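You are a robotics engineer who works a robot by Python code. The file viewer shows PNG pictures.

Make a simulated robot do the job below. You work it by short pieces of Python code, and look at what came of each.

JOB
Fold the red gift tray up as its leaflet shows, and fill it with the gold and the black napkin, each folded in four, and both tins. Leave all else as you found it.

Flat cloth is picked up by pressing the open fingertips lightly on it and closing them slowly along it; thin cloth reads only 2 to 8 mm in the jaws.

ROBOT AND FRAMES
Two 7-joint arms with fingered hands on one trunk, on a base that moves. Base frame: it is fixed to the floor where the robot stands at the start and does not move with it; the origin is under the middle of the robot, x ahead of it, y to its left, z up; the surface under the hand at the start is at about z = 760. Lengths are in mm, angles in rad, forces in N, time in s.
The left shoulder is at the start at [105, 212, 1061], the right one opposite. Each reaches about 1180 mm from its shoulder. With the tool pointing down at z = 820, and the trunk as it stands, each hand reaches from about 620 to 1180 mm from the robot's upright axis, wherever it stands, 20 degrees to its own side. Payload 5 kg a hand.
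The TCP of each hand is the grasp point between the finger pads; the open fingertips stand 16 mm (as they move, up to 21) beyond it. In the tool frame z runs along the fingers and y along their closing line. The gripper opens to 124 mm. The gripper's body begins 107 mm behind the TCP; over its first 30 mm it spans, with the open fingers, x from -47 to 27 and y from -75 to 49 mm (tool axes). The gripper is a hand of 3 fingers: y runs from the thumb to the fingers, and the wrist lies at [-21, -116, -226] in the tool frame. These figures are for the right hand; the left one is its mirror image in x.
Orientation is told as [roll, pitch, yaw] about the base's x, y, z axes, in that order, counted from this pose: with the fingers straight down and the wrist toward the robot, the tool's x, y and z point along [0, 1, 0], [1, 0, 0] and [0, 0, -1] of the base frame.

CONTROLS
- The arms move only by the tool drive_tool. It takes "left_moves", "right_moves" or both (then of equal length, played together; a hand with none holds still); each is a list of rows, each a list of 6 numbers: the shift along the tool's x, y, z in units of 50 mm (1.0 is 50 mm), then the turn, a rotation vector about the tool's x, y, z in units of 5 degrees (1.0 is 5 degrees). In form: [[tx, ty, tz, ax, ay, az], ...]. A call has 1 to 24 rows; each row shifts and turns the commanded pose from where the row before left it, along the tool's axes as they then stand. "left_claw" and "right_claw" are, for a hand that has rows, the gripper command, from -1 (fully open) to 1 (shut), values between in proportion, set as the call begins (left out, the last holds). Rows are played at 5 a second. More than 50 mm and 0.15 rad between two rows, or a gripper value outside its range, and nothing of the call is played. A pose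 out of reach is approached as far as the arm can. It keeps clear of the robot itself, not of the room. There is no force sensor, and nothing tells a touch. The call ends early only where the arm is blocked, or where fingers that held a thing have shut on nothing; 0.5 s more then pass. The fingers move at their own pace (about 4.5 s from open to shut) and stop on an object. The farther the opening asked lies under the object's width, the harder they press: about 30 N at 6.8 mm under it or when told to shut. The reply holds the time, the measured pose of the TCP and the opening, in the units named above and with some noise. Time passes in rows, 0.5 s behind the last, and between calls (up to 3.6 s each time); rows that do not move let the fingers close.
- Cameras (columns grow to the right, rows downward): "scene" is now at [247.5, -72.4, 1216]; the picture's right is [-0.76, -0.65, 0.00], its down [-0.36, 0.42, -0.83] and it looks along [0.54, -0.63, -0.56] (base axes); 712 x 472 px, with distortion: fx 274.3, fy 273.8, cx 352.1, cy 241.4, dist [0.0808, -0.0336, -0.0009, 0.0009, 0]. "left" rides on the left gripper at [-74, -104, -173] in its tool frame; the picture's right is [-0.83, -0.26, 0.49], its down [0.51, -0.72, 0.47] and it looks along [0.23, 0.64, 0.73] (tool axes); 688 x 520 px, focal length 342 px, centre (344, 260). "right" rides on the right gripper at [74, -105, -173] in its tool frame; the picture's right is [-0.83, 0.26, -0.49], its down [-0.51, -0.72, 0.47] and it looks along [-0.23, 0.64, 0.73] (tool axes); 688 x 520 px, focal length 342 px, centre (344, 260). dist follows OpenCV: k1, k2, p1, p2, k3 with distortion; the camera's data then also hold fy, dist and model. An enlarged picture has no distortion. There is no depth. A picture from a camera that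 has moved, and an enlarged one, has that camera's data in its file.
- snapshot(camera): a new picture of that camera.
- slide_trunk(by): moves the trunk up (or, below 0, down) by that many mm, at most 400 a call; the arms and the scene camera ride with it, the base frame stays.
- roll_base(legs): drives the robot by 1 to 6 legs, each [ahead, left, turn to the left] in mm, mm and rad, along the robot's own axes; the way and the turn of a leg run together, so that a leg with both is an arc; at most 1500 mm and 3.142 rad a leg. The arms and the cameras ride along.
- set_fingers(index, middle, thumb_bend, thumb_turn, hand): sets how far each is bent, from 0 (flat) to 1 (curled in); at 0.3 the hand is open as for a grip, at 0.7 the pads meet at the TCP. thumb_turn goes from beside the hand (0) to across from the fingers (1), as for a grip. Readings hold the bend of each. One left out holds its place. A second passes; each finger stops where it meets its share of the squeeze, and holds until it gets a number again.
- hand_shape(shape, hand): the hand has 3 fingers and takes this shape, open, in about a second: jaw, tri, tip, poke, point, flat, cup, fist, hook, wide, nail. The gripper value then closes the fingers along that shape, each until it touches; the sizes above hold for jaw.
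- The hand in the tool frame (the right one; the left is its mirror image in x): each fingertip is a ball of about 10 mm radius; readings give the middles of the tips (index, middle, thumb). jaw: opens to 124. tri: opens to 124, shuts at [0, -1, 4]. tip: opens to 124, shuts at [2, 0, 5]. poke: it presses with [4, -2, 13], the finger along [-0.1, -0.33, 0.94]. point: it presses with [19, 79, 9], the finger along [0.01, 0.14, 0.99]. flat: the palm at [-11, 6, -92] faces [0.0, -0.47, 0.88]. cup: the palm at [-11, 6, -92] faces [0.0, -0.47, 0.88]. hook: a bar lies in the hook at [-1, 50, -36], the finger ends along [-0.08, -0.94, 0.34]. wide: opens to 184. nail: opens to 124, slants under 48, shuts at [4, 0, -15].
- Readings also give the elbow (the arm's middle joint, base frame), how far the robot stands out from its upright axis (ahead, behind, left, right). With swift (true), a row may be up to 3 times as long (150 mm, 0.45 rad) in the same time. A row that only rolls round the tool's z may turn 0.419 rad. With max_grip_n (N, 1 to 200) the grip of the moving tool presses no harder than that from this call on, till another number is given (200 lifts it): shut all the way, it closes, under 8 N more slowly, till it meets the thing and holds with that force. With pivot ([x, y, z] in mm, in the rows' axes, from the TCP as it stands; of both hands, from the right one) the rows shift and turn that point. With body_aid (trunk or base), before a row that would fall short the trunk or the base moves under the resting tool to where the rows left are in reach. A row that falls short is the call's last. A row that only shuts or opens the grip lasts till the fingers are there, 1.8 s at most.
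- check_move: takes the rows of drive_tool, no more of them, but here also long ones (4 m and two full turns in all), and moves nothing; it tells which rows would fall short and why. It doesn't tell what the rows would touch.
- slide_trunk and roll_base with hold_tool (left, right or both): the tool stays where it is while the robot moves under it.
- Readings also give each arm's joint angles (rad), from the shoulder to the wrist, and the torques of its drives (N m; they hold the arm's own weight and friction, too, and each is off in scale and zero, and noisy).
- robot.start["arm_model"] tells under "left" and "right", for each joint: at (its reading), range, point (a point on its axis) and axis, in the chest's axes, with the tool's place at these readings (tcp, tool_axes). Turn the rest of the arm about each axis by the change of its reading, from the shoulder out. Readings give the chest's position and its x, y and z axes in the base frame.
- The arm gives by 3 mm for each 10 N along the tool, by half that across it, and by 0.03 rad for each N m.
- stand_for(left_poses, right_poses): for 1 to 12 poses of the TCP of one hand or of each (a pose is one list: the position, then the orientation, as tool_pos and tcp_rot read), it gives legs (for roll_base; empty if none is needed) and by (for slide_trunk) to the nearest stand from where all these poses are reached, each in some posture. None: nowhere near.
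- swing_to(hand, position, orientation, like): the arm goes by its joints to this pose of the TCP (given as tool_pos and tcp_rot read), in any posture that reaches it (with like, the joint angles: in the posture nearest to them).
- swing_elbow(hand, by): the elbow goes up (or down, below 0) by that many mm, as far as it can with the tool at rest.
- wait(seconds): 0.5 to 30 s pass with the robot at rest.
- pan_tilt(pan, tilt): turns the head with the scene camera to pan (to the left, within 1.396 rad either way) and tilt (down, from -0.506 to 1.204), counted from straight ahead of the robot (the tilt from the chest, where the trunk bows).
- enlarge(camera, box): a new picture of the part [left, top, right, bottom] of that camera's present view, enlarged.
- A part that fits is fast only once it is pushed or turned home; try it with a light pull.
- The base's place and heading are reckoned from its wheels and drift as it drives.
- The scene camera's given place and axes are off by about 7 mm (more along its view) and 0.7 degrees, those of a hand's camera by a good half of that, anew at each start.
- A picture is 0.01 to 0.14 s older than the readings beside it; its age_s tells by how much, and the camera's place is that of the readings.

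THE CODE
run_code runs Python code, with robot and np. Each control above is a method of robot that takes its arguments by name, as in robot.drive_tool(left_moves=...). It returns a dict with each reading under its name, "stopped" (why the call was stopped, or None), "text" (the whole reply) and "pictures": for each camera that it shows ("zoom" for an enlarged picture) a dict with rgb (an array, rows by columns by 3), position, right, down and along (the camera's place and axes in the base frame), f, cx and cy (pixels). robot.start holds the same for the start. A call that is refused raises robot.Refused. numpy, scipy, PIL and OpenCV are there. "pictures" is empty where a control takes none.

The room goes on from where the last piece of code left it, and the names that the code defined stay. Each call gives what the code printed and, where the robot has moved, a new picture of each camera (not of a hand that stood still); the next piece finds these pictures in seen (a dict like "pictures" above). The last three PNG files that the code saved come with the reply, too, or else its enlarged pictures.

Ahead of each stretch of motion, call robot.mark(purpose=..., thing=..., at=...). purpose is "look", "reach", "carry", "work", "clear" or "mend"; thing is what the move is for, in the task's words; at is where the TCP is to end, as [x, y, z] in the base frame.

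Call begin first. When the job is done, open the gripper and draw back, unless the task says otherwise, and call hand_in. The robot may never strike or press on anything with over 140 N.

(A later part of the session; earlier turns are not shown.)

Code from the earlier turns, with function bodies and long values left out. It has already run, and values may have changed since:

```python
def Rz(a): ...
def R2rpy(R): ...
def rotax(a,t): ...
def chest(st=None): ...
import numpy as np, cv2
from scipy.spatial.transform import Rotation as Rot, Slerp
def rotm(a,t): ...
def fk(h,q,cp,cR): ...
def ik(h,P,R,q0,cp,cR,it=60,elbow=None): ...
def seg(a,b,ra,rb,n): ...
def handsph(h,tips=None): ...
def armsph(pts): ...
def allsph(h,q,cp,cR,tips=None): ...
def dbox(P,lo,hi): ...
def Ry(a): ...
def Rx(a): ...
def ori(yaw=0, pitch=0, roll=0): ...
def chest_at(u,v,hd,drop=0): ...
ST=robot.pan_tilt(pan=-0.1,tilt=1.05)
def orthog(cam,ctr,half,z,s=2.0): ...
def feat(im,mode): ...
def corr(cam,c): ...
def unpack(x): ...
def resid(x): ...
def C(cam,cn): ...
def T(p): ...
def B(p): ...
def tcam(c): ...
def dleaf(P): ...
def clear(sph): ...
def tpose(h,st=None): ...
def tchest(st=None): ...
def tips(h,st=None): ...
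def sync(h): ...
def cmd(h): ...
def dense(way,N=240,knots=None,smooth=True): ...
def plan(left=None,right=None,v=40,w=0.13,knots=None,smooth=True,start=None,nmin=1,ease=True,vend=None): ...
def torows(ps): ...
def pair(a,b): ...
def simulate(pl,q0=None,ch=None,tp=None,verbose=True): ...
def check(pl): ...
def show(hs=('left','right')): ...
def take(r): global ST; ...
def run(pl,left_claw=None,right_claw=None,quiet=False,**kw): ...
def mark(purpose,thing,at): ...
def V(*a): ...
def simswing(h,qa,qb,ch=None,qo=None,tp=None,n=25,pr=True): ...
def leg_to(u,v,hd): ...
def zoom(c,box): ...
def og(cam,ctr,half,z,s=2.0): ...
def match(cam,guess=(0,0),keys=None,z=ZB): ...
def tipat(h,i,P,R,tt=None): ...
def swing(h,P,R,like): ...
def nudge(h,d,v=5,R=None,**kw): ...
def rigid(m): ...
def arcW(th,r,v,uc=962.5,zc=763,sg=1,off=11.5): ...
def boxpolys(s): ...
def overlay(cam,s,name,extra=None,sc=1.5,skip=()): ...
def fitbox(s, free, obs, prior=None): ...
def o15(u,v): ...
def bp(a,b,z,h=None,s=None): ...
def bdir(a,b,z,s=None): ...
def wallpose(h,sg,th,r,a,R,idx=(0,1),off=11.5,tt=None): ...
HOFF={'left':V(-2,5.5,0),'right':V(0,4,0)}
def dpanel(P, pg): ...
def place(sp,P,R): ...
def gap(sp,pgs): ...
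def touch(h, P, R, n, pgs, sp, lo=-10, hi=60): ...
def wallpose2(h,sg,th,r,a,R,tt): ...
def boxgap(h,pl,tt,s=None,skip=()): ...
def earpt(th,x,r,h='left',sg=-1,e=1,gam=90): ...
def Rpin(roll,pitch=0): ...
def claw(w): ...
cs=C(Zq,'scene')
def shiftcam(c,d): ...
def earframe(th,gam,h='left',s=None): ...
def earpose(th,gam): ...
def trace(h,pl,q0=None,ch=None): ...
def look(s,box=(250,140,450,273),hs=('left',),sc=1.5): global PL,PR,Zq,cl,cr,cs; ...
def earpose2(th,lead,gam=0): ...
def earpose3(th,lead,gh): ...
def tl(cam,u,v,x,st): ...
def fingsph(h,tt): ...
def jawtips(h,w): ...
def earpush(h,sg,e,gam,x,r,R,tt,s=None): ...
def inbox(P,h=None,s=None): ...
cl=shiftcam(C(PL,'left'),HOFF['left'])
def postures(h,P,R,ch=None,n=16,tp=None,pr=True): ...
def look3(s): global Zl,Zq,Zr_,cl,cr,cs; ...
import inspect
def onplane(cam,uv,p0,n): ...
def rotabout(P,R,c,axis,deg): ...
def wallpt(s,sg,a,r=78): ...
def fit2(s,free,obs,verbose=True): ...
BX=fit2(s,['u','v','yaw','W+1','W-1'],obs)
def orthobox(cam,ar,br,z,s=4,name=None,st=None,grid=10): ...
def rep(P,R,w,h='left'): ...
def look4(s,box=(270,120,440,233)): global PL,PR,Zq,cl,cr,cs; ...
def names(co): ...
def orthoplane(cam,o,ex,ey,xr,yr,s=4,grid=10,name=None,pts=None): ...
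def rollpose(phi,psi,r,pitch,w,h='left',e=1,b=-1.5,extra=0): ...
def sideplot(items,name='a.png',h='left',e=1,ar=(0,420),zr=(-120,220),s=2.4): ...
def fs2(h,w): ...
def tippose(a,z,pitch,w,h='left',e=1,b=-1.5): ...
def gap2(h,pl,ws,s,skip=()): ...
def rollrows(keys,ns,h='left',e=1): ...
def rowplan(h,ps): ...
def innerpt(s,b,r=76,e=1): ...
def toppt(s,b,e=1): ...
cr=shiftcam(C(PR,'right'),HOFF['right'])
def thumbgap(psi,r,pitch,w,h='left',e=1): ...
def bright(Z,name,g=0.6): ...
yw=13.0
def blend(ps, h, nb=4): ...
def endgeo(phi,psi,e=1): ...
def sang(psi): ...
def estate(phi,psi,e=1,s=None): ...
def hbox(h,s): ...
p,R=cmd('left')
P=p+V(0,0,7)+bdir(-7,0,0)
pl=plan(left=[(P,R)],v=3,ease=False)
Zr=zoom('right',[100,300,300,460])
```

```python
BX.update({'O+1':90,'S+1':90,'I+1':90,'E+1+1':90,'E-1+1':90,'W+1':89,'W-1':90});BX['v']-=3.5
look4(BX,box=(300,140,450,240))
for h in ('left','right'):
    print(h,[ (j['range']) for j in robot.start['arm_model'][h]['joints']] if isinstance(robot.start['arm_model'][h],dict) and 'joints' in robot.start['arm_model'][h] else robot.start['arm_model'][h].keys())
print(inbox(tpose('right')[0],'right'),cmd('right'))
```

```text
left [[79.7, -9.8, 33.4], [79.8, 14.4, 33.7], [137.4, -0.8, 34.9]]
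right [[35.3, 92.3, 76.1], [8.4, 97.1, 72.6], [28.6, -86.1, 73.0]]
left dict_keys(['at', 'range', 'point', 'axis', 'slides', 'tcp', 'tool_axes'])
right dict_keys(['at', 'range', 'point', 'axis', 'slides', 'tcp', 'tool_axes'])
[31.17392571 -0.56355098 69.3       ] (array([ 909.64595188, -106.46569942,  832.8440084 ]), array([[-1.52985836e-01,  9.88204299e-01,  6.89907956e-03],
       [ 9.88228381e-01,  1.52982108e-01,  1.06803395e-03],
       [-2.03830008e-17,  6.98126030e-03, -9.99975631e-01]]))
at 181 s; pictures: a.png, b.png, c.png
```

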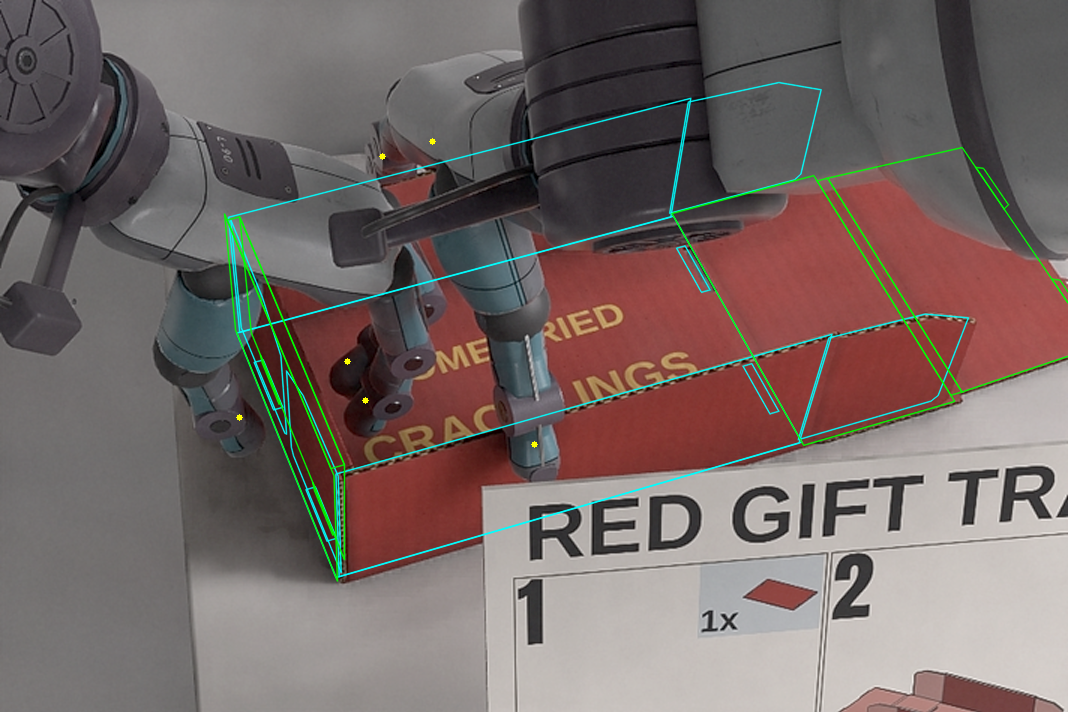

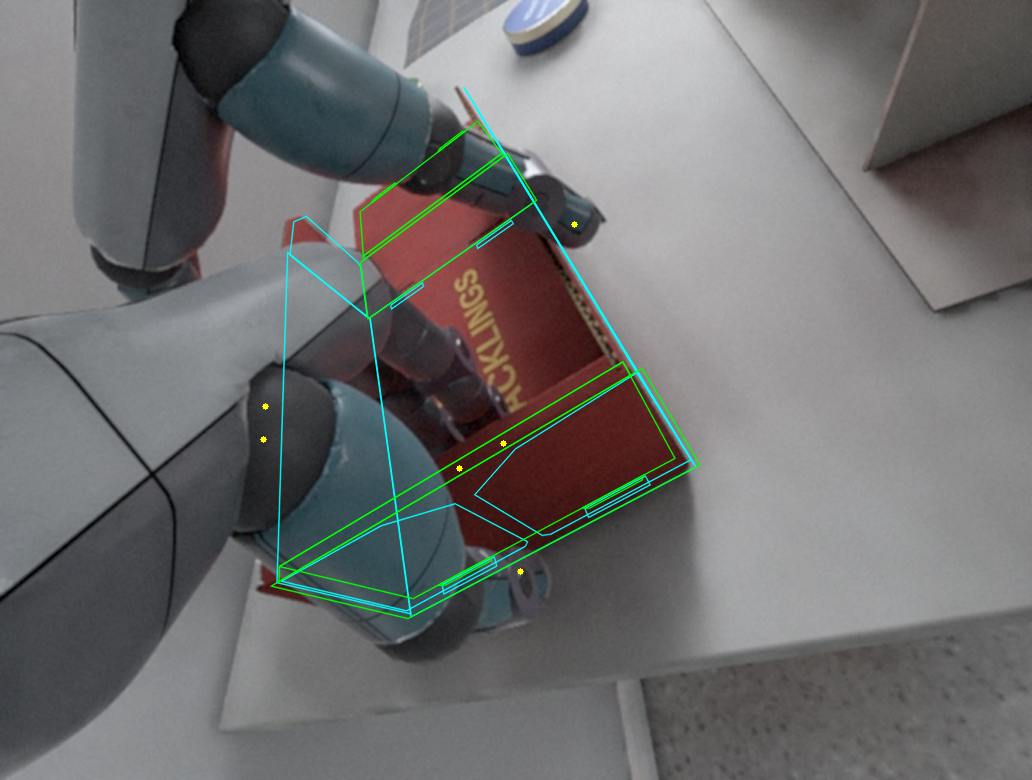

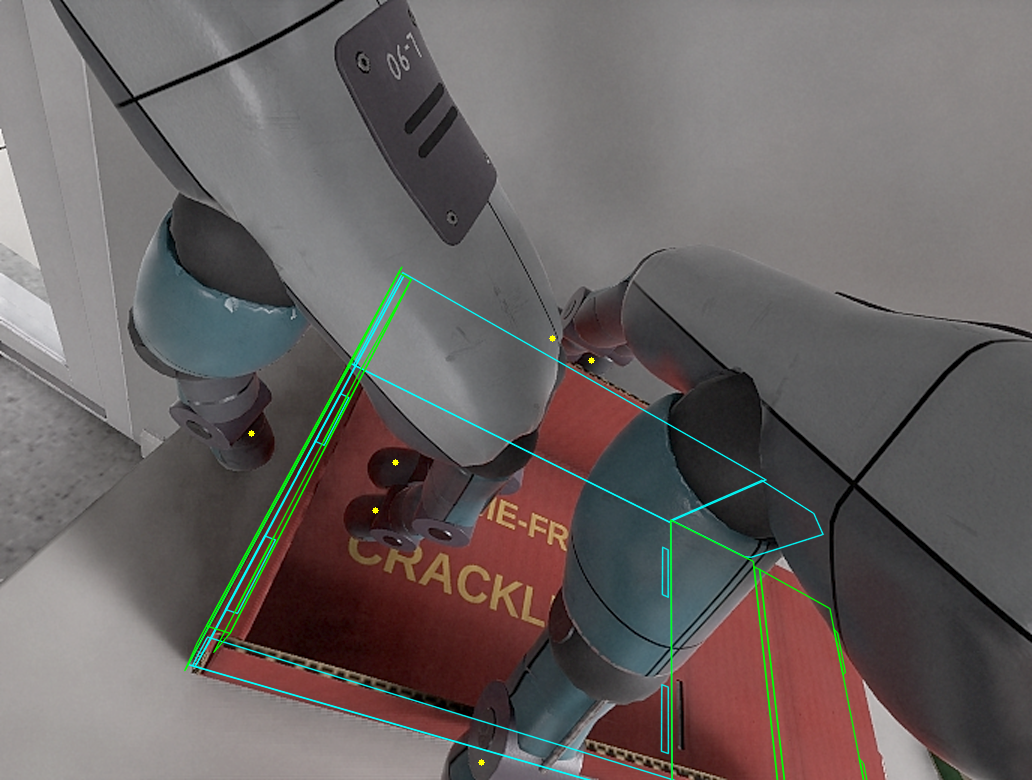

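```python
BX['v']-=1.5
print(np.round(robot.start['arm_model']['right']['range'],2).tolist())
pR,RR=cmd('right')
def boxpts(s):
    pg=boxpolys(s);return np.vstack([np.array(v)[:, :3] for k,v in pg.items() if k[0] in 'WEOSITf'])
BP=boxpts(BX)+HOFF['right'];BPt=(BP-pR)@RR   # tray points in the tool frame
def traygap(ps):
    out=[]
    for P,R in ps:
        Q=P+BPt@R.T
        # hull edges, sampled
        from scipy.spatial import ConvexHull
        H=Q[ConvexHull(Q[:,:2]).vertices];E=np.vstack([H[i]+(H[(i+1)%len(H)]-H[i])*t for i in range(len(H)) for t in np.linspace(0,1,15)])
        dl=np.hypot(np.maximum(E[:,0]-710,0),np.maximum(E[:,1]+77,0)).min()
        out.append((round(1105-Q[:,0].max()),round(dl)))
    return out
def turnpath(keys): return [(V(u,v,z),Rz(np.radians(d))@RR) for u,v,z,d in keys]
keys=[(900,-100,850,2),(850,-50,880,15),(790,10,895,40),(755,45,900,70),(755,45,900,95),(790,15,895,125),(840,-60,875,155),(866,-125,850,174),(868,-135,833,176)]
pl=plan(right=turnpath(keys),v=35,w=0.12);print(len(pl['right']))
print(traygap(pl['right']))
simulate(pl);print(trace('right',pl))
```

```text
[[-1.15, 2.97], [-0.4, 2.57], [-2.57, 2.57], [0.03, 2.51], [-2.86, 2.86], [-2.01, 2.01], [-3.0, 3.0]]
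29
[(55, 111), (54, 101), (49, 80), (47, 64), (40, 51), (33, 44), (27, 41), (23, 41), (20, 43), (22, 46), (26, 49), (30, 51), (33, 47), (32, 39), (31, 30), (32, 22), (35, 15), (38, 22), (42, 32), (50, 37), (63, 36), (77, 26), (94, 8), (114, 20), (137, 38), (160, 58), (161, 71), (150, 69), (147, 68)]
sim right 28 rows {'leaf': 35, 'table': 65, 'wall': 55, 'err': 75, 'dq': 3} q [ 1.78  0.15 -2.55  1.05 -0.6   1.39  0.37] elbow [ 695. -269. 1351.]
between arms -28
(array([[ 1.6279779 ,  0.64354796, -2.05531598,  1.74946147,  0.57886909,
        -0.81958106,  1.4769544 ],
       [ 1.65896086,  0.64838984, -2.06766154,  1.81114769,  0.58643962,
        -0.80170988,  1.42736034],
       [ 1.68077665,  0.63968196, -2.07835022,  1.86368977,  0.58886671,
        -0.78522835,  1.3844646 ],
       [ 1.70336781,  0.62786478, -2.09769811,  1.89969809,  0.59778693,
        -0.73901364,  1.3188818 ],
       [ 1.72777319,  0.61191082, -2.1219068 ,  1.92338479,  0.61468042,
        -0.68171676,  1.2464616 ],
       [ 1.7560975 ,  0.59122584, -2.15258906,  1.93629558,  0.64096884,
        -0.61403962,  1.1679043 ],
       [ 1.79120981,  0.56501028, -2.19340314,  1.9382329 ,  0.67889658,
        -0.53315925,  1.08233563],
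       [ 1.83381678,  0.52947151, -2.24528159,  1.93369262,  0.72578671,
        -0.44254778,  0.99530541],
       [ 1.88422369,  0.48097666, -2.30923483,  1.92491729,  0.77764348,
        -0.34220871,  0.91262966],
       [ 1.94454018,  0.41578202, -2.39077247,  1.90918377,  0.83057633,
        -0.2231719 ,  0.83940964],
       [ 2.01202284,  0.33086603, -2.49178598,  1.88376247,  0.86942322,
        -0.07842773,  0.7892596 ],
       [ 2.07020086,  0.24147894, -2.54563   ,  1.85001972,  0.83646914,
         0.07628964,  0.80375233],
       [ 2.0832145 ,  0.20885771, -2.54563   ,  1.81497851,  0.56339971,
         0.17855382,  1.00552672],
       [ 2.06273388,  0.2171411 , -2.54563   ,  1.77336036,  0.24921414,
         0.26078018,  1.2131525 ],
       [ 2.03827968,  0.22732965, -2.54563   ,  1.73183887,  0.047011  ,
         0.35186702,  1.30689272],
       [ 2.02332687,  0.22147091, -2.54563   ,  1.6848639 , -0.03154846,
         0.45315929,  1.28733564],
       [ 2.00984513,  0.21004625, -2.54217552,  1.62686271, -0.07340384,
         0.56280244,  1.23054515],
       [ 1.99327905,  0.19905213, -2.53772637,  1.56241338, -0.11446529,
         0.67505049,  1.16731198],
       [ 1.97528853,  0.18699568, -2.5336608 ,  1.49696474, -0.15474061,
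         0.7844135 ,  1.09887114],
       [ 1.95711598,  0.17410548, -2.53101742,  1.43454117, -0.19499349,
         0.88735758,  1.02570147],
       [ 1.93683061,  0.1634939 , -2.53151818,  1.37017151, -0.23705626,
         0.98771541,  0.9439301 ],
       [ 1.91524248,  0.15420116, -2.5352047 ,  1.30559156, -0.28132615,
         1.0827684 ,  0.85446864],
       [ 1.89366195,  0.14536746, -2.54183474,  1.24412265, -0.32808411,
         1.16892852,  0.75918245],
       [ 1.87177748,  0.13955283, -2.54563   ,  1.18976051, -0.38365161,
         1.24418068,  0.6638085 ],
       [ 1.8496587 ,  0.14075276, -2.54563   ,  1.14161405, -0.45045055,
         1.31077892,  0.56617184],
       [ 1.82544814,  0.14470123, -2.54563   ,  1.10009091, -0.52360816,
         1.36263844,  0.46583874],
       [ 1.80169154,  0.14717766, -2.54563   ,  1.07261773, -0.57781947,
         1.38568575,  0.39715522],
       [ 1.77778083,  0.14655549, -2.54563   ,  1.04909802, -0.5992513 ,
         1.38900955,  0.37065673]]), array([[ 614.51214287, -480.51951881, 1302.08077313],
       [ 614.88923324, -482.62948828, 1314.14143246],
       [ 618.09544039, -479.29123741, 1322.33904339],
       [ 621.82717736, -474.80557457, 1330.66728486],
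       [ 626.36457324, -468.68460625, 1339.72045989],
       [ 631.74690745, -460.67518666, 1350.41666784],
       [ 637.89298485, -450.46166969, 1364.00671463],
       [ 645.16416075, -436.39654088, 1381.06429137],
       [ 653.45897848, -416.7840328 , 1402.12500088],
       [ 661.93712918, -389.83738666, 1428.45799415],
       [ 669.04494642, -353.90368041, 1459.13723083],
       [ 672.71309628, -313.87699793, 1487.25646903],
       [ 673.83888234, -298.52096736, 1494.09926069],
       [ 675.6989399 , -302.43520762, 1484.53135226],
       [ 677.59109644, -307.24064121, 1473.05750392],
       [ 679.62830133, -304.48752784, 1466.3142271 ],
       [ 681.86226373, -299.00532227, 1460.40178694],
       [ 684.19593419, -293.68754094, 1453.00838021],
       [ 686.53765504, -287.8682247 , 1444.89222094],
       [ 688.73168734, -281.68353528, 1436.60092047],
       [ 690.69465901, -276.66206538, 1427.15188252],
       [ 692.40688817, -272.35377034, 1416.94741334],
       [ 693.83241953, -268.34539158, 1406.63185886],
       [ 694.87124044, -265.68905604, 1396.1716847 ],
       [ 695.34913473, -266.2620555 , 1385.61738605],
       [ 695.47245927, -268.14336964, 1374.04739454],
       [ 695.386362  , -269.32229773, 1362.7024687 ],
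       [ 695.18696945, -269.02504756, 1351.29677393]]))
at 181 s; pictures: none, as the robot has not moved
```

```python
Q,E=trace('right',pl)
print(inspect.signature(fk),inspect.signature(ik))
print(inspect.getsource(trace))
pl2={'right':[cmd('right')]+turnpath(keys)}
print(check(pl2))
```

```text
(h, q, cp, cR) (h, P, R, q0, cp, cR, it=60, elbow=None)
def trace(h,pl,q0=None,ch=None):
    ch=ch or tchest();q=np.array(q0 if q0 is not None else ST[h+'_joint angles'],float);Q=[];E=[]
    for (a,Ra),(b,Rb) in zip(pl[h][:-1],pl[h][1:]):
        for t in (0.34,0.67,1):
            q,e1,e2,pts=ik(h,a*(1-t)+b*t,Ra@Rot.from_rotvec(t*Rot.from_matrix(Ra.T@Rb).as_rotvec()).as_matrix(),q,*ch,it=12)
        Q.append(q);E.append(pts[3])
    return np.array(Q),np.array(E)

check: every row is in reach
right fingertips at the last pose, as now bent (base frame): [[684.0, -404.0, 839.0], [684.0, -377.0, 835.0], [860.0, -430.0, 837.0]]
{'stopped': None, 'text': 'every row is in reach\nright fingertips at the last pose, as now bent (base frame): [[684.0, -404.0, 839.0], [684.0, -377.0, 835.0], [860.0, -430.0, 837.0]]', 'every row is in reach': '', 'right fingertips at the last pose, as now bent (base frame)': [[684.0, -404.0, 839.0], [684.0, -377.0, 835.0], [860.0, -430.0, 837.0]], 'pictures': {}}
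at 181 s; pictures: scene
```

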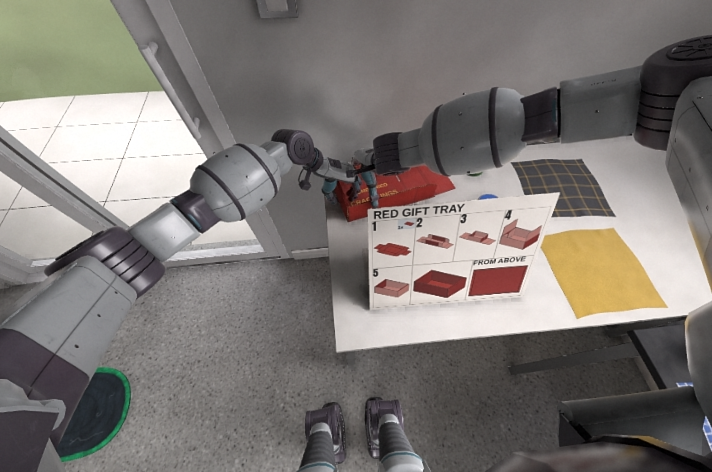

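```python
def trace2(h,pl,q0=None,ch=None,step=3):
    ch=ch or tchest();q=np.array(q0 if q0 is not None else ST[h+'_joint angles'],float);em=0;dq=0;rows=[]
    for i,((a,Ra),(b,Rb)) in enumerate(zip(pl[h][:-1],pl[h][1:])):
        q1=q.copy()
        for t in (0.34,0.67,1):
            q,e1,e2,pts=ik(h,a*(1-t)+b*t,Ra@Rot.from_rotvec(t*Rot.from_matrix(Ra.T@Rb).as_rotvec()).as_matrix(),q,*ch,it=25)
        em=max(em,e1);dq=max(dq,np.abs(q-q1).max())
        if i%step==0 or i==len(pl[h])-2: rows.append(f'{i} {q.round(2).tolist()} el {pts[3].round(0)} e {e1:.1f} {e2:.3f}')
    print('\n'.join(rows),'\n max err %.1f max dq/row %.2f'%(em,dq));return q
for dz,pt in ((0,0),(70,0),(130,0)):
    keys=[(900,-100,850,2),(850,-45,880+dz*0.5,15),(790,15,895+dz*0.9,40),(755,50,900+dz,70),(755,55,900+dz,95),(790,40,895+dz*0.9,125),(840,-30,875+dz*0.6,155),(868,-115,850,174),(870,-130,833,176)]
    pl=plan(right=turnpath(keys),v=35,w=0.12);print(dz,len(pl['right']),np.min(traygap(pl['right']),0))
    simulate(pl);trace2('right',pl)
```

```text
0 30 [21 25]
sim right 29 rows {'leaf': 35, 'table': 65, 'wall': 53, 'err': 68, 'dq': 3} q [ 1.77  0.14 -2.55  1.04 -0.59  1.39  0.37] elbow [ 696. -264. 1350.]
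between arms -30
0 [1.63, 0.64, -2.06, 1.75, 0.58, -0.82, 1.48] el [ 615. -480. 1302.] e 0.0 0.000
3 [1.7, 0.62, -2.09, 1.89, 0.6, -0.75, 1.34] el [ 623. -472. 1328.] e 0.0 0.000
6 [1.78, 0.56, -2.18, 1.94, 0.67, -0.56, 1.11] el [ 638. -450. 1359.] e 0.0 0.000
9 [1.92, 0.44, -2.35, 1.91, 0.81, -0.27, 0.87] el [ 660. -398. 1417.] e 0.0 0.000
12 [2.07, 0.21, -2.55, 1.82, 0.62, 0.13, 0.98] el [ 675. -300. 1490.] e 38.2 0.055
15 [2.03, 0.21, -2.54, 1.7, 0.0, 0.39, 1.32] el [ 680. -299. 1468.] e 0.0 0.000
18 [1.98, 0.16, -2.53, 1.52, -0.12, 0.71, 1.15] el [ 688. -275. 1448.] e 0.0 0.000
21 [1.92, 0.11, -2.52, 1.32, -0.23, 1.02, 0.94] el [ 694. -253. 1420.] e 0.0 0.000
24 [1.86, 0.09, -2.55, 1.15, -0.37, 1.26, 0.66] el [ 697. -244. 1391.] e 0.0 0.000
27 [1.79, 0.13, -2.55, 1.05, -0.57, 1.39, 0.39] el [ 696. -263. 1359.] e 0.0 0.000
28 [1.77, 0.14, -2.55, 1.04, -0.59, 1.39, 0.37] el [ 696. -264. 1350.] e 0.0 0.000 
 max err 38.2 max dq/row 0.37
70 31 [21 22]
sim right 30 rows {'leaf': 49, 'table': 65, 'wall': 53, 'err': 92, 'dq': 4} q [ 1.77  0.14 -2.55  1.04 -0.59  1.39  0.37] elbow [ 696. -264. 1350.]
between arms -71
0 [1.63, 0.64, -2.06, 1.75, 0.58, -0.82, 1.48] el [ 615. -480. 1302.] e 0.0 0.000
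3 [1.74, 0.64, -2.07, 1.91, 0.65, -0.8, 1.34] el [ 619. -481. 1347.] e 0.0 0.000
6 [1.86, 0.6, -2.14, 2.0, 0.78, -0.63, 1.09] el [ 629. -465. 1392.] e 0.0 0.000
9 [2.0, 0.5, -2.29, 1.99, 1.0, -0.36, 0.77] el [ 643. -424. 1452.] e 0.0 0.000
12 [2.23, 0.21, -2.55, 1.92, 0.74, 0.13, 1.0] el [ 651. -300. 1557.] e 48.5 0.071
15 [2.16, 0.23, -2.54, 1.79, 0.03, 0.39, 1.41] el [ 661. -309. 1528.] e 0.0 0.000
18 [2.1, 0.19, -2.52, 1.62, -0.09, 0.69, 1.24] el [ 672. -290. 1504.] e 0.0 0.000
21 [2.02, 0.15, -2.5, 1.42, -0.21, 0.99, 1.02] el [ 684. -267. 1469.] e 0.0 0.000
24 [1.94, 0.12, -2.52, 1.24, -0.35, 1.24, 0.74] el [ 693. -255. 1427.] e 0.0 0.000
27 [1.82, 0.13, -2.55, 1.08, -0.52, 1.38, 0.45] el [ 696. -259. 1373.] e 0.0 0.000
29 [1.77, 0.14, -2.55, 1.04, -0.59, 1.39, 0.37] el [ 696. -264. 1350.] e 0.0 0.000 
 max err 48.5 max dq/row 0.51
130 32 [21 25]
sim right 31 rows {'leaf': 56, 'table': 65, 'wall': 53, 'err': 0, 'dq': 4} q [ 1.54  0.32 -1.95  1.04  2.01 -1.63 -2.57] elbow [ 671. -337. 1260.]
between arms -53
0 [1.63, 0.64, -2.06, 1.75, 0.58, -0.82, 1.48] el [ 615. -480. 1302.] e 0.0 0.000
3 [1.76, 0.66, -2.07, 1.92, 0.68, -0.82, 1.35] el [ 616. -486. 1356.] e 0.0 0.000
6 [1.91, 0.63, -2.1, 2.03, 0.85, -0.69, 1.09] el [ 619. -477. 1414.] e 0.0 0.000
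9 [2.04, 0.56, -2.21, 2.04, 1.12, -0.46, 0.7] el [ 626. -448. 1469.] e 0.0 0.000
12 [2.08, 0.51, -2.23, 1.97, 1.77, -0.36, -0.15] el [ 634. -427. 1486.] e 0.0 0.000
15 [1.88, 0.55, -1.99, 1.85, 2.06, -0.67, -0.77] el [ 641. -441. 1410.] e 0.0 0.000
18 [1.78, 0.5, -1.87, 1.69, 2.2, -0.96, -1.2] el [ 653. -420. 1371.] e 0.0 0.000
21 [1.72, 0.42, -1.82, 1.49, 2.25, -1.25, -1.59] el [ 668. -383. 1345.] e 0.0 0.000
24 [1.67, 0.36, -1.84, 1.3, 2.2, -1.5, -1.99] el [ 675. -357. 1321.] e 0.0 0.000
27 [1.6, 0.33, -1.9, 1.13, 2.09, -1.61, -2.35] el [ 675. -342. 1286.] e 0.0 0.000
30 [1.54, 0.32, -1.95, 1.04, 2.01, -1.63, -2.57] el [ 671. -337. 1260.] e 0.0 0.000 
 max err 0.0 max dq/row 0.35
at 181 s; pictures: none, as the robot has not moved
```

```python
pL,RL=cmd('left')
wl=[(pL+bdir(10,0,30),ori(yw-90,10)),(pL+bdir(22,0,75),ori(yw-90,16)),(pL+bdir(90,0,125),ori(yw-80,14)),(V(760,200,950),ori(-45,8)),(V(660,310,960),ori(-10,0))]
plL=plan(left=wl,v=40,w=0.13);n=len(plL['left']);print(n);simulate(plL);print(gap2('left',plL,[37]*n,BX))
trace2('left',plL)
dz=150
keysT=[(902,-100,860,2),(850,-45,880+dz*0.55,15),(790,15,895+dz*0.92,40),(755,52,900+dz,70),(755,58,900+dz,95),(790,42,895+dz*0.9,125),(840,-28,875+dz*0.6,155),(866,-112,865,174),(868,-125,842,176)]
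pl=plan(right=turnpath(keysT),v=35,w=0.12);print(len(pl['right']),np.min(traygap(pl['right']),0));simulate(pl);trace2('right',pl)
```

```text
17
sim left 16 rows {'leaf': 147, 'table': 18, 'wall': 153, 'err': 0, 'dq': 2} q [ 0.39  1.43 -0.67  2.4   0.6  -0.94  0.98] elbow [ 267.  677. 1287.]
between arms 24
[10, 13, 6, 21, 49, 79, 108, 139, 169, 200, 231, 259, 287, 315, 340, 357, 366]
0 [0.97, 0.47, -1.08, 1.39, 1.35, -0.93, -0.74] el [ 546.  392. 1068.] e 0.0 0.000
3 [0.91, 0.63, -0.95, 1.6, 1.47, -0.87, -0.72] el [ 507.  462. 1079.] e 0.0 0.000
6 [0.84, 0.86, -0.9, 1.87, 1.28, -0.82, -0.33] el [ 443.  551. 1119.] e 0.0 0.000
9 [0.68, 1.11, -0.81, 2.12, 1.06, -0.78, 0.06] el [ 356.  624. 1174.] e 0.0 0.000
12 [0.49, 1.32, -0.7, 2.31, 0.75, -0.84, 0.63] el [ 290.  664. 1241.] e 0.0 0.000
15 [0.39, 1.43, -0.67, 2.4, 0.6, -0.94, 0.98] el [ 267.  677. 1287.] e 0.0 0.000 
 max err 0.0 max dq/row 0.19
32 [21 25]
sim right 31 rows {'leaf': 56, 'table': 67, 'wall': 55, 'err': 0, 'dq': 3} q [ 1.55  0.33 -1.93  1.06  2.   -1.64 -2.55] elbow [ 670. -340. 1261.]
between arms -48
0 [1.63, 0.64, -2.05, 1.74, 0.59, -0.82, 1.48] el [ 615. -480. 1304.] e 0.0 0.000
3 [1.77, 0.67, -2.06, 1.91, 0.7, -0.83, 1.35] el [ 614. -489. 1360.] e 0.0 0.000
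6 [1.92, 0.65, -2.09, 2.03, 0.88, -0.72, 1.1] el [ 615. -482. 1419.] e 0.0 0.000
9 [2.05, 0.58, -2.16, 2.05, 1.15, -0.51, 0.7] el [ 620. -458. 1470.] e 0.0 0.000
12 [2.08, 0.53, -2.18, 1.99, 1.71, -0.42, -0.06] el [ 628. -437. 1485.] e 0.0 0.000
15 [1.9, 0.56, -1.96, 1.87, 2.03, -0.69, -0.7] el [ 638. -445. 1416.] e 0.0 0.000
18 [1.79, 0.51, -1.84, 1.71, 2.18, -0.97, -1.15] el [ 652. -423. 1376.] e 0.0 0.000
21 [1.73, 0.43, -1.79, 1.51, 2.24, -1.26, -1.55] el [ 667. -387. 1349.] e 0.0 0.000
24 [1.67, 0.37, -1.82, 1.31, 2.2, -1.51, -1.96] el [ 675. -360. 1323.] e 0.0 0.000
27 [1.61, 0.34, -1.88, 1.16, 2.08, -1.63, -2.33] el [ 674. -348. 1291.] e 0.0 0.000
30 [1.55, 0.33, -1.93, 1.06, 2.0, -1.64, -2.55] el [ 670. -340. 1261.] e 0.0 0.000 
 max err 0.0 max dq/row 0.31
at 181 s; pictures: none, as the robot has not moved
```

```python
mark('work','long walls of the red gift tray',cmd('right')[0])
take(robot.set_fingers(hand='right',index=0.24,middle=0.26,thumb_bend=0.27));show(('right',))
wl=[(pL+bdir(6,0,30),ori(yw-90,9)),(pL+bdir(16,0,75),ori(yw-90,15)),(pL+bdir(90,0,125),ori(yw-82,14)),(V(790,230,945),ori(-52,8)),(V(710,380,950),ori(-30,0))]
plL=plan(left=wl,v=42,w=0.13);n=len(plL['left']);print(n);simulate(plL);print(gap2('left',plL,[37]*n,BX));trace2('left',plL,step=6)
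print([inbox(t,'right').round(1) for t in tips('right')])
```

```text
right tcp [ 911.3 -105.4  835.3] off cmd [1.7 1.1 2.5] [ 0.3 -1.   0.1] w 159.6 fingers bend [0.2, 0.23, 0.06, 1.0]
   tips [[995.7, -82.4, 840.9], [998.9, -108.0, 833.7], [827.6, -131.1, 837.4]] tool [[9.7, 87.0, -3.4], [-16.1, 86.1, 3.7], [-12.4, -86.6, -4.3]]
   q [1.6, 0.64, -2.05, 1.71, 0.54, -0.82, 1.51] tq [34.3, 4.2, 12.7, -2.0, 0.4, -0.4, 0.8] elbow [ 615. -478. 1290.] {'leaf': 60, 'table': 63, 'wall': 89}
t 182.4 between arms 24 stopped None
16
sim left 15 rows {'leaf': 147, 'table': 18, 'wall': 153, 'err': 0, 'dq': 1} q [ 0.56  1.5  -0.8   2.13  1.15 -0.62  0.2 ] elbow [ 267.  681. 1320.]
between arms 24
[10, 12, 10, 28, 55, 84, 115, 148, 183, 218, 253, 290, 327, 364, 390, 406]
0 [0.97, 0.46, -1.08, 1.39, 1.35, -0.94, -0.74] el [ 547.  391. 1069.] e 0.0 0.000
6 [0.85, 0.87, -0.89, 1.83, 1.38, -0.84, -0.46] el [ 443.  554. 1124.] e 0.0 0.000
12 [0.6, 1.4, -0.79, 2.1, 1.2, -0.67, 0.08] el [ 288.  673. 1279.] e 0.0 0.000
14 [0.56, 1.5, -0.8, 2.13, 1.15, -0.62, 0.2] el [ 267.  681. 1320.] e 0.0 0.000 
 max err 0.0 max dq/row 0.11
[array([36.4, 88. , 75.9]), array([10.7, 85.4, 68.7]), array([ 26.9, -86.7,  72.4])]
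at 182 s; pictures: scene, right
```

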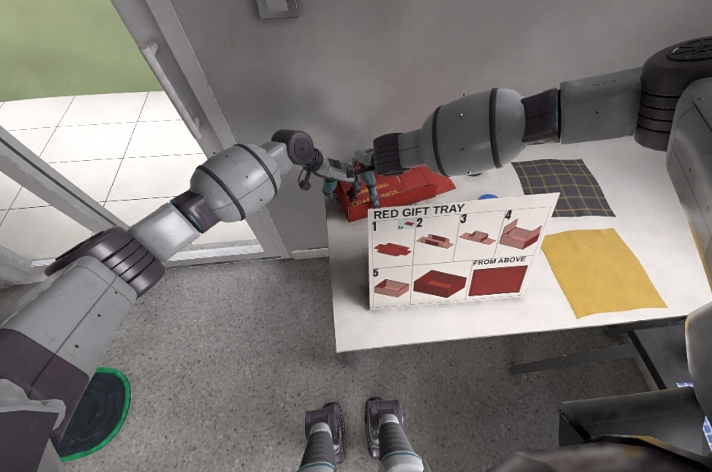

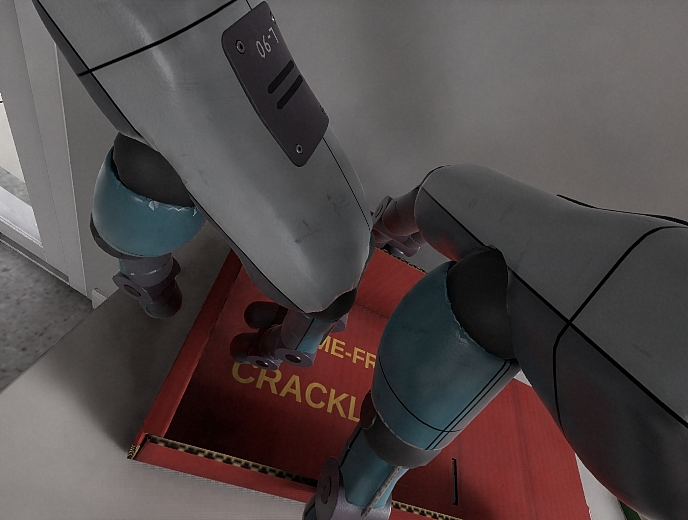

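```python
pR,RR=cmd('right')
n=len(plL['left'])
plL['right']=[(pR+V(0,0,17)*np.clip((i-(n-6))/5,0,1),RR) for i in range(n)]
mark('clear','red gift tray',plL['left'][-1][0])
run(plL)
look4(dict(BX,z=762+14),box=(300,130,470,243))
```

```text
left tcp [710.8 378.5 947.8] off cmd [ 0.8 -1.5 -2.2] [-0.3 -0.3 -0. ] w 36.2 jaw bend [0.59, 0.59, 0.59, 1.0]
   tips [[730.2, 357.5, 943.4], [743.3, 378.3, 944.4], [686.9, 393.6, 943.7]] tool [[-8.5, 27.3, 4.6], [16.1, 28.3, 3.6], [1.1, -28.2, 3.9]]
   q [0.53, 1.5, -0.77, 2.13, 1.15, -0.61, 0.21] tq [19.6, 25.4, 20.1, 7.6, -0.4, 1.3, 0.2] elbow [ 267.  681. 1318.] {'leaf': 416, 'table': 369, 'wall': 334}
right tcp [ 910.5 -106.1  849.7] off cmd [ 0.9  0.3 -0.1] [-0.   0.1 -0.1] w 159.2 fingers bend [0.22, 0.25, 0.04, 1.0]
   tips [[993.0, -83.2, 852.6], [995.9, -109.5, 846.5], [825.1, -130.4, 854.8]] tool [[10.2, 85.0, -2.5], [-16.3, 83.9, 3.6], [-11.1, -88.1, -5.5]]
   q [1.62, 0.64, -2.04, 1.73, 0.59, -0.83, 1.48] tq [39.0, 2.0, 16.8, -2.4, -0.7, 0.0, 0.9] elbow [ 615. -480. 1300.] {'leaf': 69, 'table': 75, 'wall': 94}
t 186.0 between arms 273 stopped None
left [[523.8, -69.1, 187.4], [541.1, -51.6, 188.4], [568.8, -103.1, 187.7]]
right [[36.3, 85.2, 87.6], [9.9, 82.1, 81.5], [28.1, -89.0, 89.8]]
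at 186 s; pictures: scene, right, left, a.png, b.png, c.png
```

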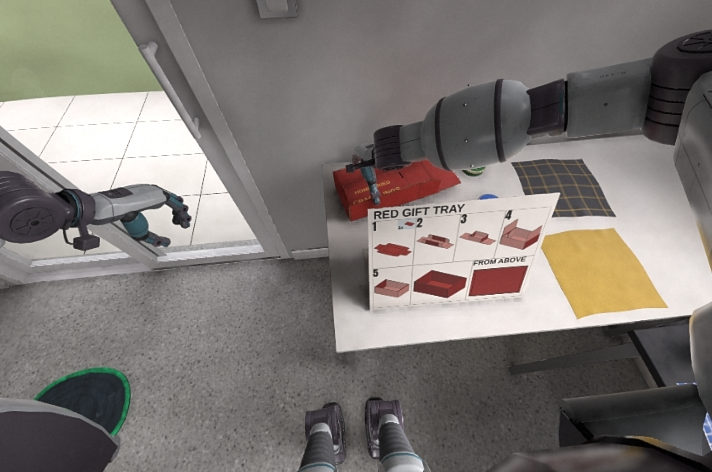

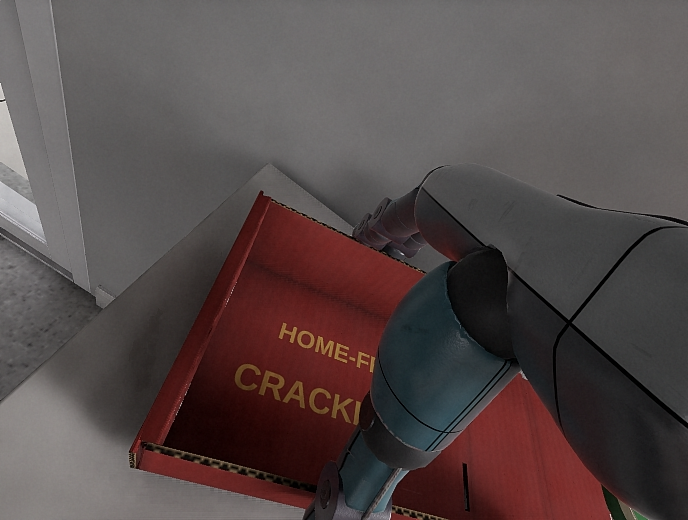

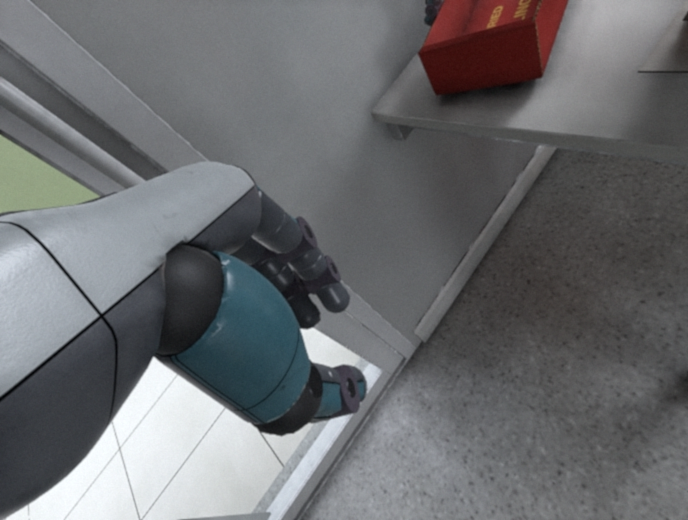

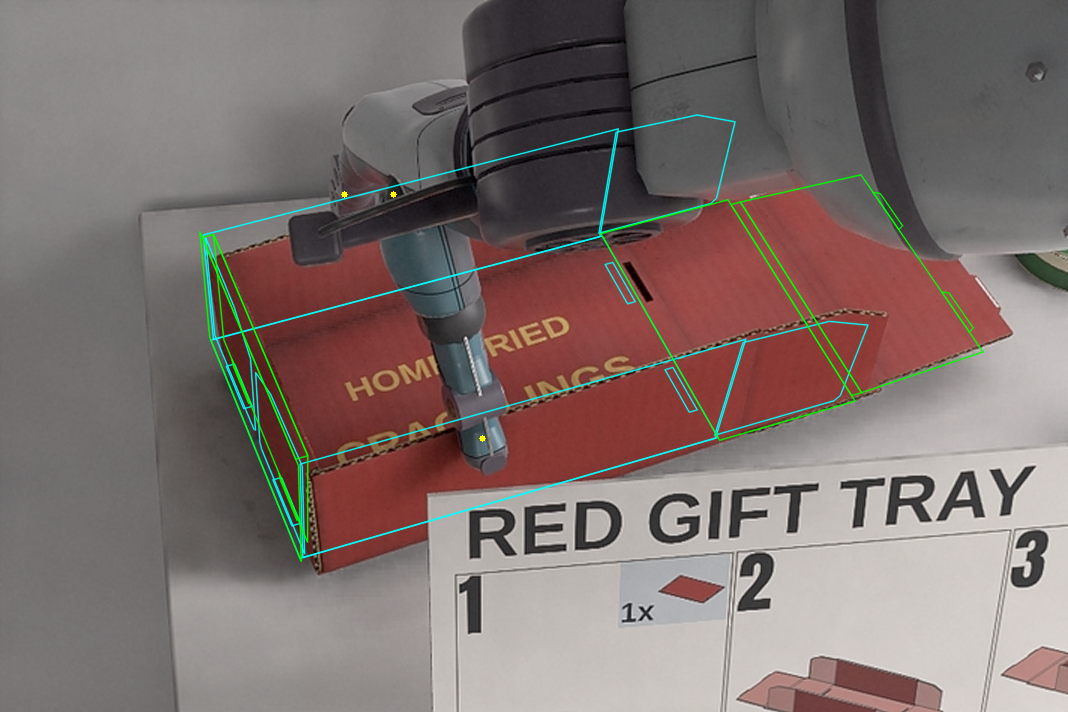

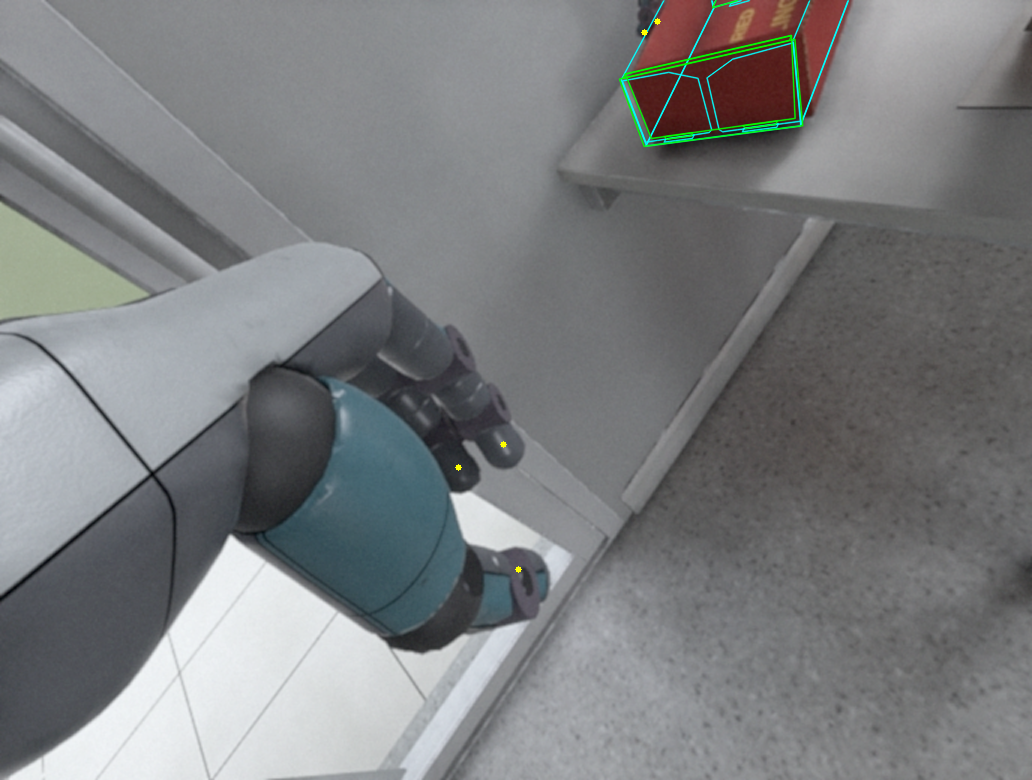

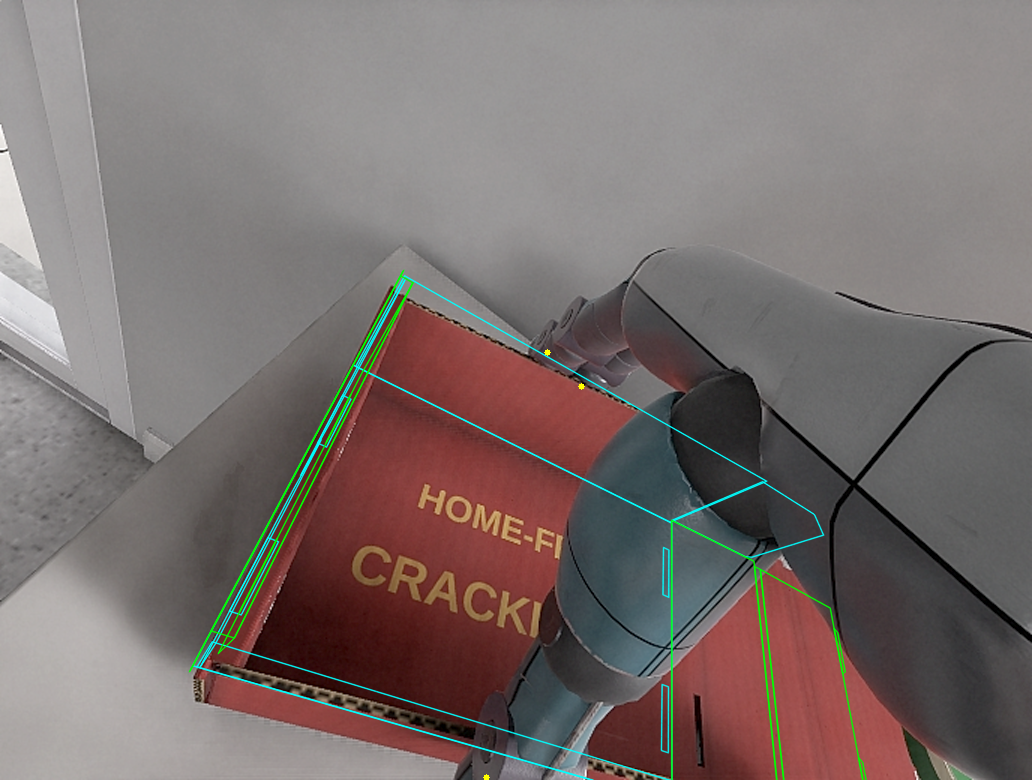

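```python
def boxframe(s):
    f=np.array(boxpolys(s)['floor'])[:,:3];f0=np.array([inbox(p_,s=dict(s,tilt=0,lean=0))for p_ in np.array(boxpolys(dict(s,tilt=0,lean=0,z=762))['floor'])[:,:3]])
    o=f.mean(0);ea=np.sum(f*np.sign(f0[:,0:1]),0);ea/=np.linalg.norm(ea);eb=np.sum(f*np.sign(f0[:,1:2]),0);eb/=np.linalg.norm(eb);ez=np.cross(eb,ea)
    return o-ez*f0[:,2].mean(),ea,eb,ez
def bq(s,a,b,z):
    o,ea,eb,ez=boxframe(s);return o+ea*a+eb*b+ez*z
print(boxframe(dict(BX,tilt=5)),boxframe(dict(BX,lean=5)))
s=dict(BX,z=776)
obs=[(cs,(313,474),lambda q:bq(q,117,-78.5,79)),(cs,(320,573),lambda q:bq(q,117,-78.5,-2)),(cs,(638,281),lambda q:bq(q,-112,40.5,0)),(cs,(1013,333),lambda q:bq(q,-279,-71,0)),(cs,(850,310),lambda q:bq(q,-162.5,-76.5,77.5)),
(cr,(393,288),lambda q:bq(q,117,78.5,79)),(cr,(197,676),lambda q:bq(q,117,-78.5,79)),(cr,(700,730),lambda q:bq(q,-112,-40.5,0)),
(cl,(650,148),lambda q:bq(q,118,78.5,-2)),(cl,(812,116),lambda q:bq(q,118,-78.5,-2)),(cl,(628,80),lambda q:bq(q,118,78.5,79))]
s=fit2(s,['u','v','z','yaw','tilt','lean'],obs)
print([bq(s,*p_).round(1) for p_ in ((117,78,-2.5),(117,-78,-2.5),(-279,71,-2.5),(-279,-71,-2.5))])
look4(s,box=(300,130,470,243))
```

```text
(array([ 918.16331777, -141.74157512,  762.        ]), array([-0.22475207,  0.97051037, -0.08715574]), array([0.97421756, 0.22561059, 0.        ]), array([-0.01966326,  0.08490866,  0.9961947 ])) (array([ 918.16331777, -141.74157512,  762.        ]), array([-0.22561059,  0.97421756,  0.        ]), array([ 0.97051037,  0.22475207, -0.08715574]), array([0.08490866, 0.01966326, 0.9961947 ]))
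{'u': np.float64(912.3), 'v': np.float64(-149.9), 'z': np.float64(781.0), 'yaw': np.float64(13.3), 'tilt': np.float64(2.9), 'lean': np.float64(1.4)} [[-2.0, -0.2], [-0.3, -1.2], [-0.3, -2.7], [-0.8, -1.2], [-0.8, -5.0], [3.6, -0.5], [1.2, 0.6], [-6.7, 3.5], [4.6, -4.0], [2.6, 4.4], [-1.7, -0.2]]
[array([961.3, -18.5, 770.8]), array([809.5, -54.3, 774.5]), array([1045.7, -404.9,  790.7]), array([ 907.5, -437.5,  794.1])]
left [[530.8, -58.8, 187.4], [548.0, -41.2, 188.4], [575.9, -92.6, 187.7]]
right [[42.5, 92.9, 87.6], [16.2, 89.7, 81.5], [35.2, -81.3, 89.8]]
at 186 s; pictures: a.png, b.png, c.png
```

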